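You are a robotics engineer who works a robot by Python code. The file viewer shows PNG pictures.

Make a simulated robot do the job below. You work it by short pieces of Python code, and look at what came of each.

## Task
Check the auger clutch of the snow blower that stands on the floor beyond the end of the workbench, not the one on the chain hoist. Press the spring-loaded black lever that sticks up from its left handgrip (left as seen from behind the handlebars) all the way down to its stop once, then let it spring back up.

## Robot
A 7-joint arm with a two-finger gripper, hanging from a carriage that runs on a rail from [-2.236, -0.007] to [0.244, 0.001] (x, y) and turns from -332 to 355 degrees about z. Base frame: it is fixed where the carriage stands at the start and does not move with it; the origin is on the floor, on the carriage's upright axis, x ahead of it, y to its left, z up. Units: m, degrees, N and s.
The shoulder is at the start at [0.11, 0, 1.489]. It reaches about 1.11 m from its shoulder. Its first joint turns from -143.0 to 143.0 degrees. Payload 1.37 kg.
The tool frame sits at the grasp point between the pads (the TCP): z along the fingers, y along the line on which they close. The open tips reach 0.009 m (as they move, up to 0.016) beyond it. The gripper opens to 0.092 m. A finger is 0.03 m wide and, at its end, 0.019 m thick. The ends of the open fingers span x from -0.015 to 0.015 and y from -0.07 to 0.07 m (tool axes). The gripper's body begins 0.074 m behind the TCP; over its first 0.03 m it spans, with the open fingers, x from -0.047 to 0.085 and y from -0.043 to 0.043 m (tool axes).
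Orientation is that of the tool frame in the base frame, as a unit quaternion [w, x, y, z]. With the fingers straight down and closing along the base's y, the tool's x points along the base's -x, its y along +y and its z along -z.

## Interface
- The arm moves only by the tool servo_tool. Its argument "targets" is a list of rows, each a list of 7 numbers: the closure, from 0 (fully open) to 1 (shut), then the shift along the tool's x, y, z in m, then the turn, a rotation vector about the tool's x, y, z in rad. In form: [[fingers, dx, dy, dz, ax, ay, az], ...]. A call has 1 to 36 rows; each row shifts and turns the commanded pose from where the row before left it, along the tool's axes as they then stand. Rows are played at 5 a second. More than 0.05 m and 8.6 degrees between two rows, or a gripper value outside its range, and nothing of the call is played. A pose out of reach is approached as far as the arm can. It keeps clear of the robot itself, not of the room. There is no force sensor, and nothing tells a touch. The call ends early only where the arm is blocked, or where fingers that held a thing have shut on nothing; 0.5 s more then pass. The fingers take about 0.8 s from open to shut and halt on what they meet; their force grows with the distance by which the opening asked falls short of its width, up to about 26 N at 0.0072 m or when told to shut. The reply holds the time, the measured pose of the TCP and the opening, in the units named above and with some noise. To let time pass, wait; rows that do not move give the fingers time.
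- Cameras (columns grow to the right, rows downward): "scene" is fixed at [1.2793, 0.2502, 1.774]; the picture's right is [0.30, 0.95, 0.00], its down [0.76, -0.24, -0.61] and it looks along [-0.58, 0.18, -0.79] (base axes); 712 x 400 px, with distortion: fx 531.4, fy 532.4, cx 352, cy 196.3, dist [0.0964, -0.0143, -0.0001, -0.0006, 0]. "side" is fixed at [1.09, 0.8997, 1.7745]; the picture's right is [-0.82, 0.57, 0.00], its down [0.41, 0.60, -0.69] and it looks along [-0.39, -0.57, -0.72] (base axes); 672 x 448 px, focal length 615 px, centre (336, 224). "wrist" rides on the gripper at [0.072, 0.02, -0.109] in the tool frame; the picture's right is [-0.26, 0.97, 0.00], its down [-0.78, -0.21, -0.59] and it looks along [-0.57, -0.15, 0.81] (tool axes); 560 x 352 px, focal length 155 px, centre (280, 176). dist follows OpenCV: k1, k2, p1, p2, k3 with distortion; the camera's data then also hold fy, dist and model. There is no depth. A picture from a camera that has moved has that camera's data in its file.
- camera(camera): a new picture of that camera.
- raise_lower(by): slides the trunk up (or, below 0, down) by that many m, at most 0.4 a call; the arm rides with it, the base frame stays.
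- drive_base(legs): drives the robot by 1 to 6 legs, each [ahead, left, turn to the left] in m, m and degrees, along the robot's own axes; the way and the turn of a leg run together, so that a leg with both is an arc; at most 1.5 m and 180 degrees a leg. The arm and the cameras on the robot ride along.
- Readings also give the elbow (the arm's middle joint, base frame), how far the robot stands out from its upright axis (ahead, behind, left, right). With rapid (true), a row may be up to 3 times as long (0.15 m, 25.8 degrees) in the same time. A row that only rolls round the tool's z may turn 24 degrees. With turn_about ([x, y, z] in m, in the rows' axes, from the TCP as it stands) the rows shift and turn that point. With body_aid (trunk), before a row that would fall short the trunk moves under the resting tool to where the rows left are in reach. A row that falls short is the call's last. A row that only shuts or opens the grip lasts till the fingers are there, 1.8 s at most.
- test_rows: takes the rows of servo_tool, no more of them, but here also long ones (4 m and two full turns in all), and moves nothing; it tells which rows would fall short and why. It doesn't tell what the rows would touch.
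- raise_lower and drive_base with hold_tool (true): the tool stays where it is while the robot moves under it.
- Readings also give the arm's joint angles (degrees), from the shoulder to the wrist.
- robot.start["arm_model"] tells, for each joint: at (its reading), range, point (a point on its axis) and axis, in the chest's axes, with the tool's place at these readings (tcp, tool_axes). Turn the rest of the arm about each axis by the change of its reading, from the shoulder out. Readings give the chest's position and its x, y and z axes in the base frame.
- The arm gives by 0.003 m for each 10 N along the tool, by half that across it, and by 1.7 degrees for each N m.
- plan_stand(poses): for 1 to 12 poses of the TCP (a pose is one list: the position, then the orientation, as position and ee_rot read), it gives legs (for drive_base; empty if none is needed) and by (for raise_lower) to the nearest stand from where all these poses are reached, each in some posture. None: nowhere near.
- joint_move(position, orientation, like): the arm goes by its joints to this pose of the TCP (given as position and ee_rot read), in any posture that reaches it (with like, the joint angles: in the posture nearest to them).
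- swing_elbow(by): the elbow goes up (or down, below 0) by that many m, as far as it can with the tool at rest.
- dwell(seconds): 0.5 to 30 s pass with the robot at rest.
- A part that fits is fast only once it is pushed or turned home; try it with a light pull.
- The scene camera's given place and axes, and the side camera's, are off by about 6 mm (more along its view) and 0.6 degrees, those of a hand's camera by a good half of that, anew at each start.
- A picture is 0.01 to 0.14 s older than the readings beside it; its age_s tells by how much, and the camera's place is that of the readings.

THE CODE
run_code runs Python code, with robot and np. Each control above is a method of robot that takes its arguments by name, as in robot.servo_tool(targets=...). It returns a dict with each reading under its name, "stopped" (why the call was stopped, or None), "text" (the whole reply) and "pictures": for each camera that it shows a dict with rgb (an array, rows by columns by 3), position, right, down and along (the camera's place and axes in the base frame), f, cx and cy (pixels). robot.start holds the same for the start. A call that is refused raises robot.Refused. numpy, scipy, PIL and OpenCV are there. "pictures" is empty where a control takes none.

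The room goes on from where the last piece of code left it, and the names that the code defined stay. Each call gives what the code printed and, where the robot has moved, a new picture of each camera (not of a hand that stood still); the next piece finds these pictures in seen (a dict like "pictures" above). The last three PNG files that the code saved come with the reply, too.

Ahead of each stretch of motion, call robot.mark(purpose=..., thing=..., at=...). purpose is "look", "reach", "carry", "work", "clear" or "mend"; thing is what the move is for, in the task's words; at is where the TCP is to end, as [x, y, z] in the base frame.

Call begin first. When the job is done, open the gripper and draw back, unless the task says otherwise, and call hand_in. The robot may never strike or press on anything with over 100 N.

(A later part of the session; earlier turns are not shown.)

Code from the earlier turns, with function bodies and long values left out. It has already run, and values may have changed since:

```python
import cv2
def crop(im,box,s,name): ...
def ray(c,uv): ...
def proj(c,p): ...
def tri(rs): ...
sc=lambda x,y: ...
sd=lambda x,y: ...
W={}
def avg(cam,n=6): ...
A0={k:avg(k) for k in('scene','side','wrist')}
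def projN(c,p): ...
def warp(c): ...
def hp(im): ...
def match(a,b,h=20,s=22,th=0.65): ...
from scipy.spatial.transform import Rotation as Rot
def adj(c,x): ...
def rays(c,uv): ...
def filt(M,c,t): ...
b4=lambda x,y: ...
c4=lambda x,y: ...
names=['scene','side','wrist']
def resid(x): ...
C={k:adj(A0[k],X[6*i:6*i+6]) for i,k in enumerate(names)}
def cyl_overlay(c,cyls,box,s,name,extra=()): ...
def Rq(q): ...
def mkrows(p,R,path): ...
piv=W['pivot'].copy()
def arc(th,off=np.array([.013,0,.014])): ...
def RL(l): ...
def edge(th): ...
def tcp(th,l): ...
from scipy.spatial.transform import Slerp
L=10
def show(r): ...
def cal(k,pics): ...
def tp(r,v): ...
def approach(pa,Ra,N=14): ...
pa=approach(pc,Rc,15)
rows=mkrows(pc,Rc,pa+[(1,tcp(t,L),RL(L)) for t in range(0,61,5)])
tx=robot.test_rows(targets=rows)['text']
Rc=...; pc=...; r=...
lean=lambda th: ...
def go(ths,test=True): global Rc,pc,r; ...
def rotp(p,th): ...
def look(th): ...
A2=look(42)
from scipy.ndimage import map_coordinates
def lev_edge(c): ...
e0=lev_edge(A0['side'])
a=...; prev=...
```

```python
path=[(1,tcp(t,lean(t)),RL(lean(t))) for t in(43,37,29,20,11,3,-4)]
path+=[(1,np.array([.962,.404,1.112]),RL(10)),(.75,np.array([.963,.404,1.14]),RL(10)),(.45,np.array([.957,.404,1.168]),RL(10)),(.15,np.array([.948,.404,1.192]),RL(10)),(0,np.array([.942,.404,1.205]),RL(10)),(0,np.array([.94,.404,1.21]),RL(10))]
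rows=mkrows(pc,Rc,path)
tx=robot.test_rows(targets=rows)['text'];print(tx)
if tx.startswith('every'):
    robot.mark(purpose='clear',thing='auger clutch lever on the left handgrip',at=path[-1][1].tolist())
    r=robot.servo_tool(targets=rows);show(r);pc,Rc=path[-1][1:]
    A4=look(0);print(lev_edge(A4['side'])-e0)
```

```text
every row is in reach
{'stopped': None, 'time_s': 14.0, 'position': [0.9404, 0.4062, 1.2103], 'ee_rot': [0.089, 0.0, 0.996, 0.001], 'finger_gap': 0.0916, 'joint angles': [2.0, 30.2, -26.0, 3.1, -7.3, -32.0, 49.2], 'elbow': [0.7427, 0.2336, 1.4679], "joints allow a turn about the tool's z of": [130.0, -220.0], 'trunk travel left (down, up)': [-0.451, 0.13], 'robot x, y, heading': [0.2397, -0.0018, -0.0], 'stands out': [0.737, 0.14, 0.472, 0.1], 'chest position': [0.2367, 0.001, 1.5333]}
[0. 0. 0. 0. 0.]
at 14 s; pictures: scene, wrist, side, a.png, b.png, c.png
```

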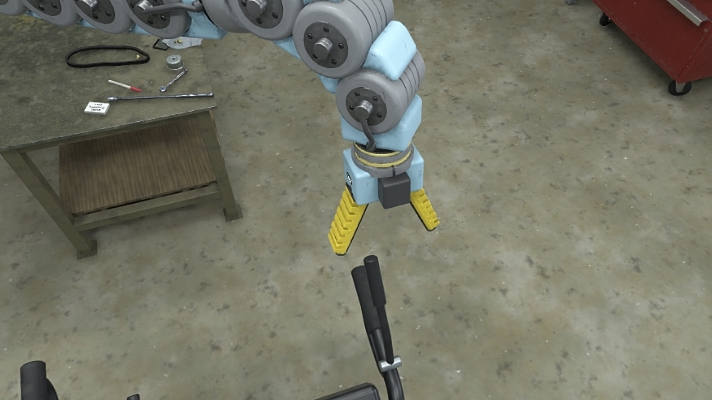

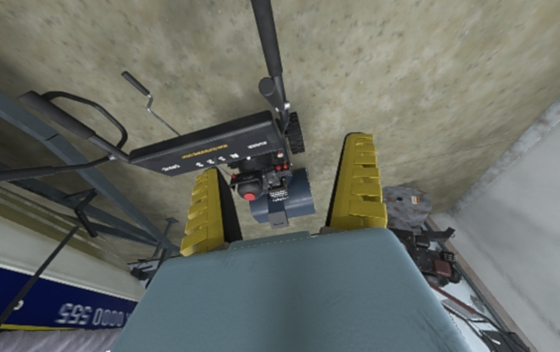

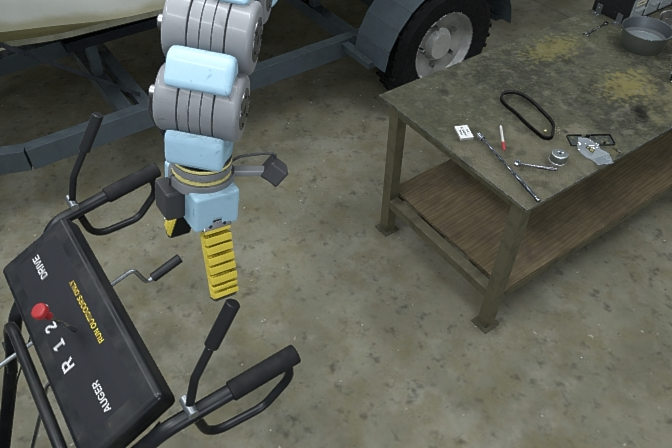

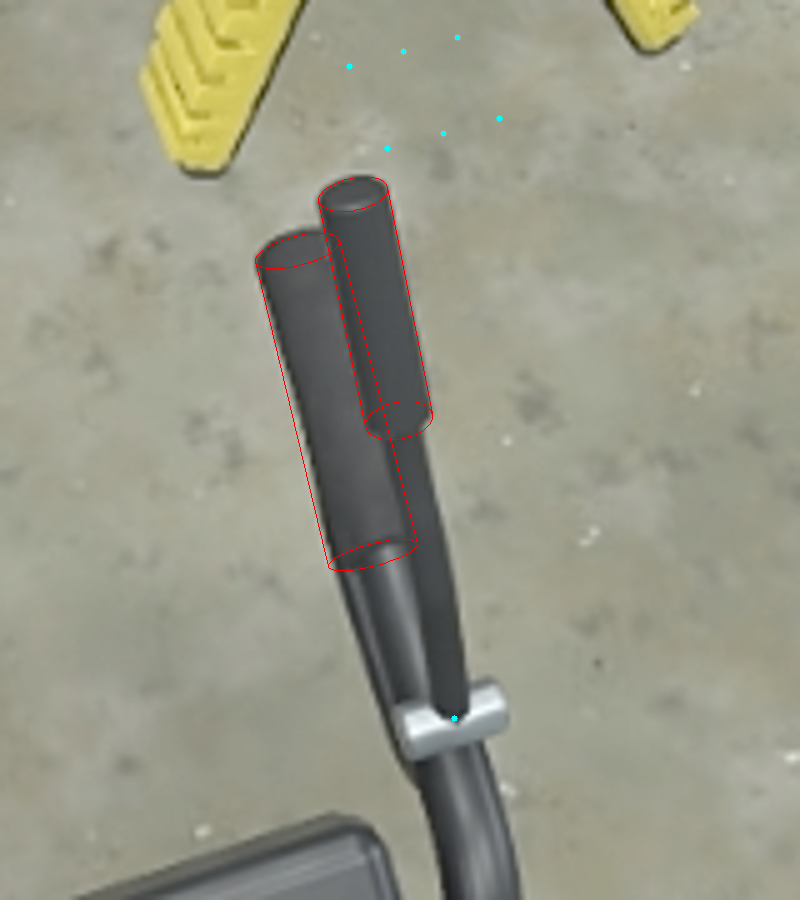

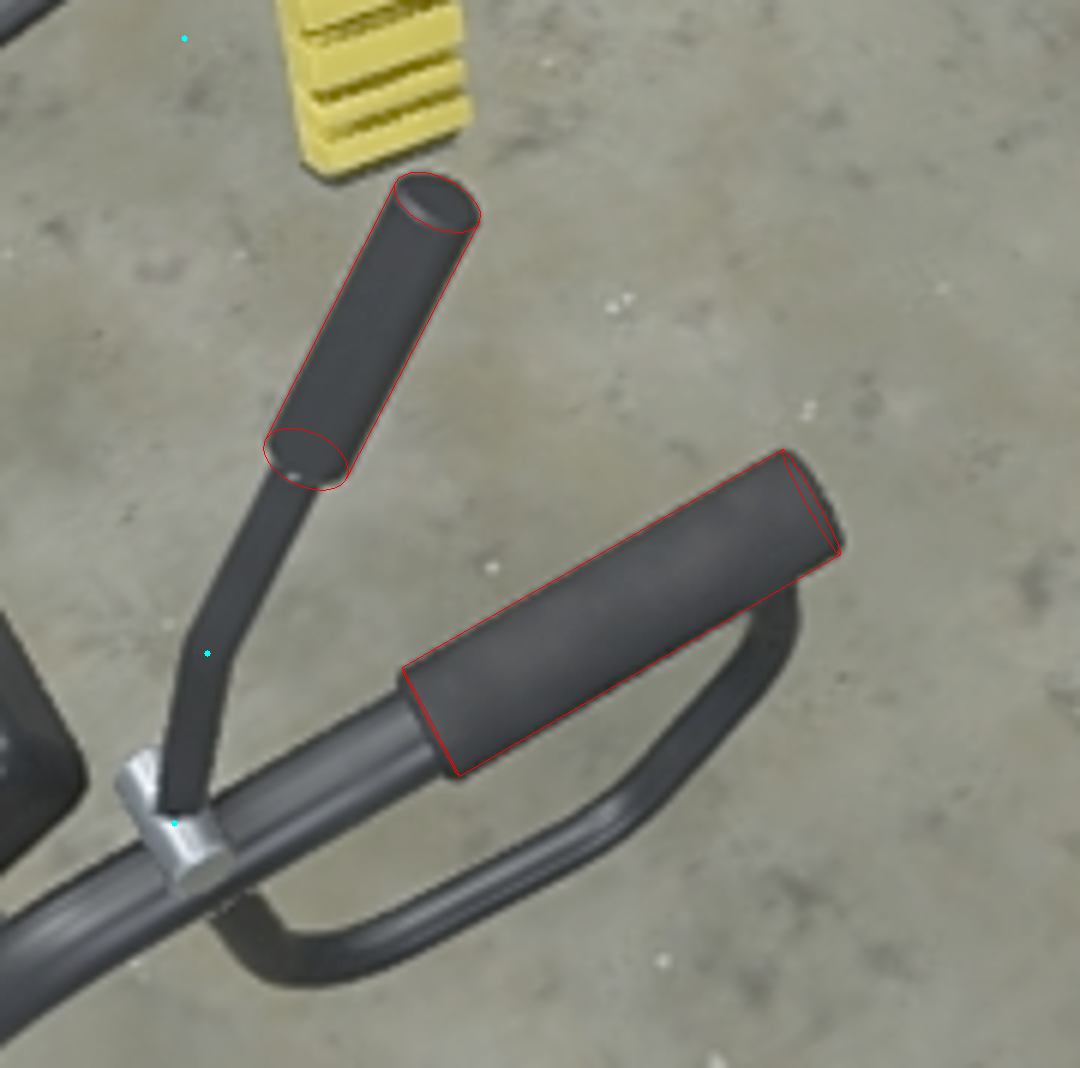

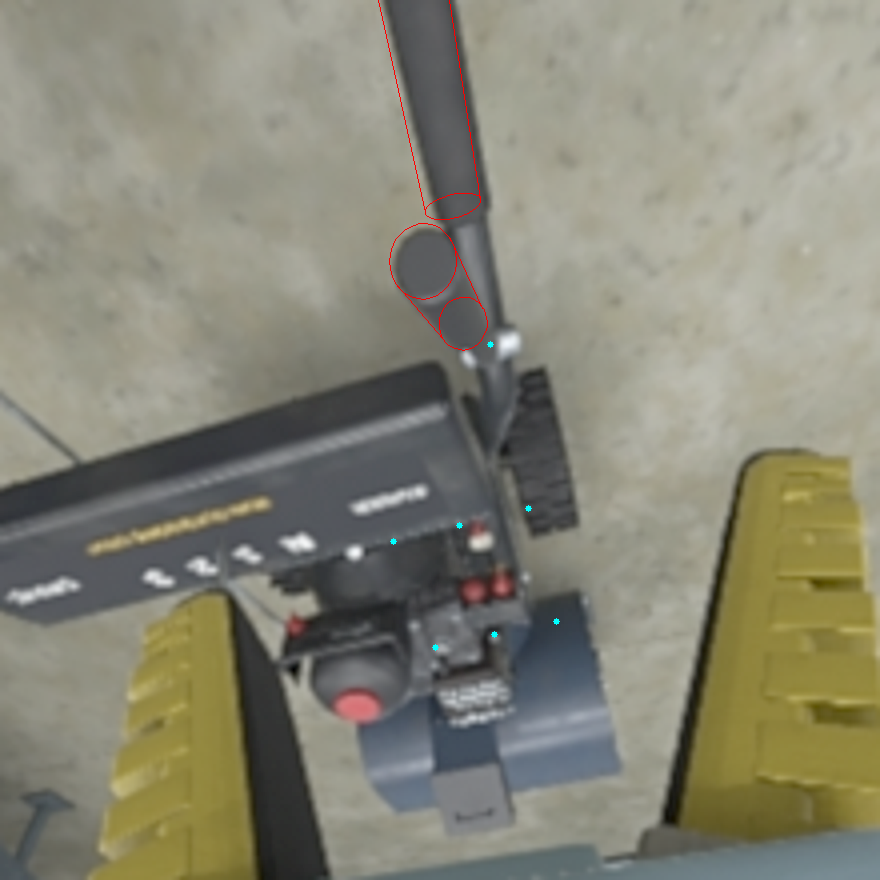

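Request:
hand_in()

```text
Handed in.
```

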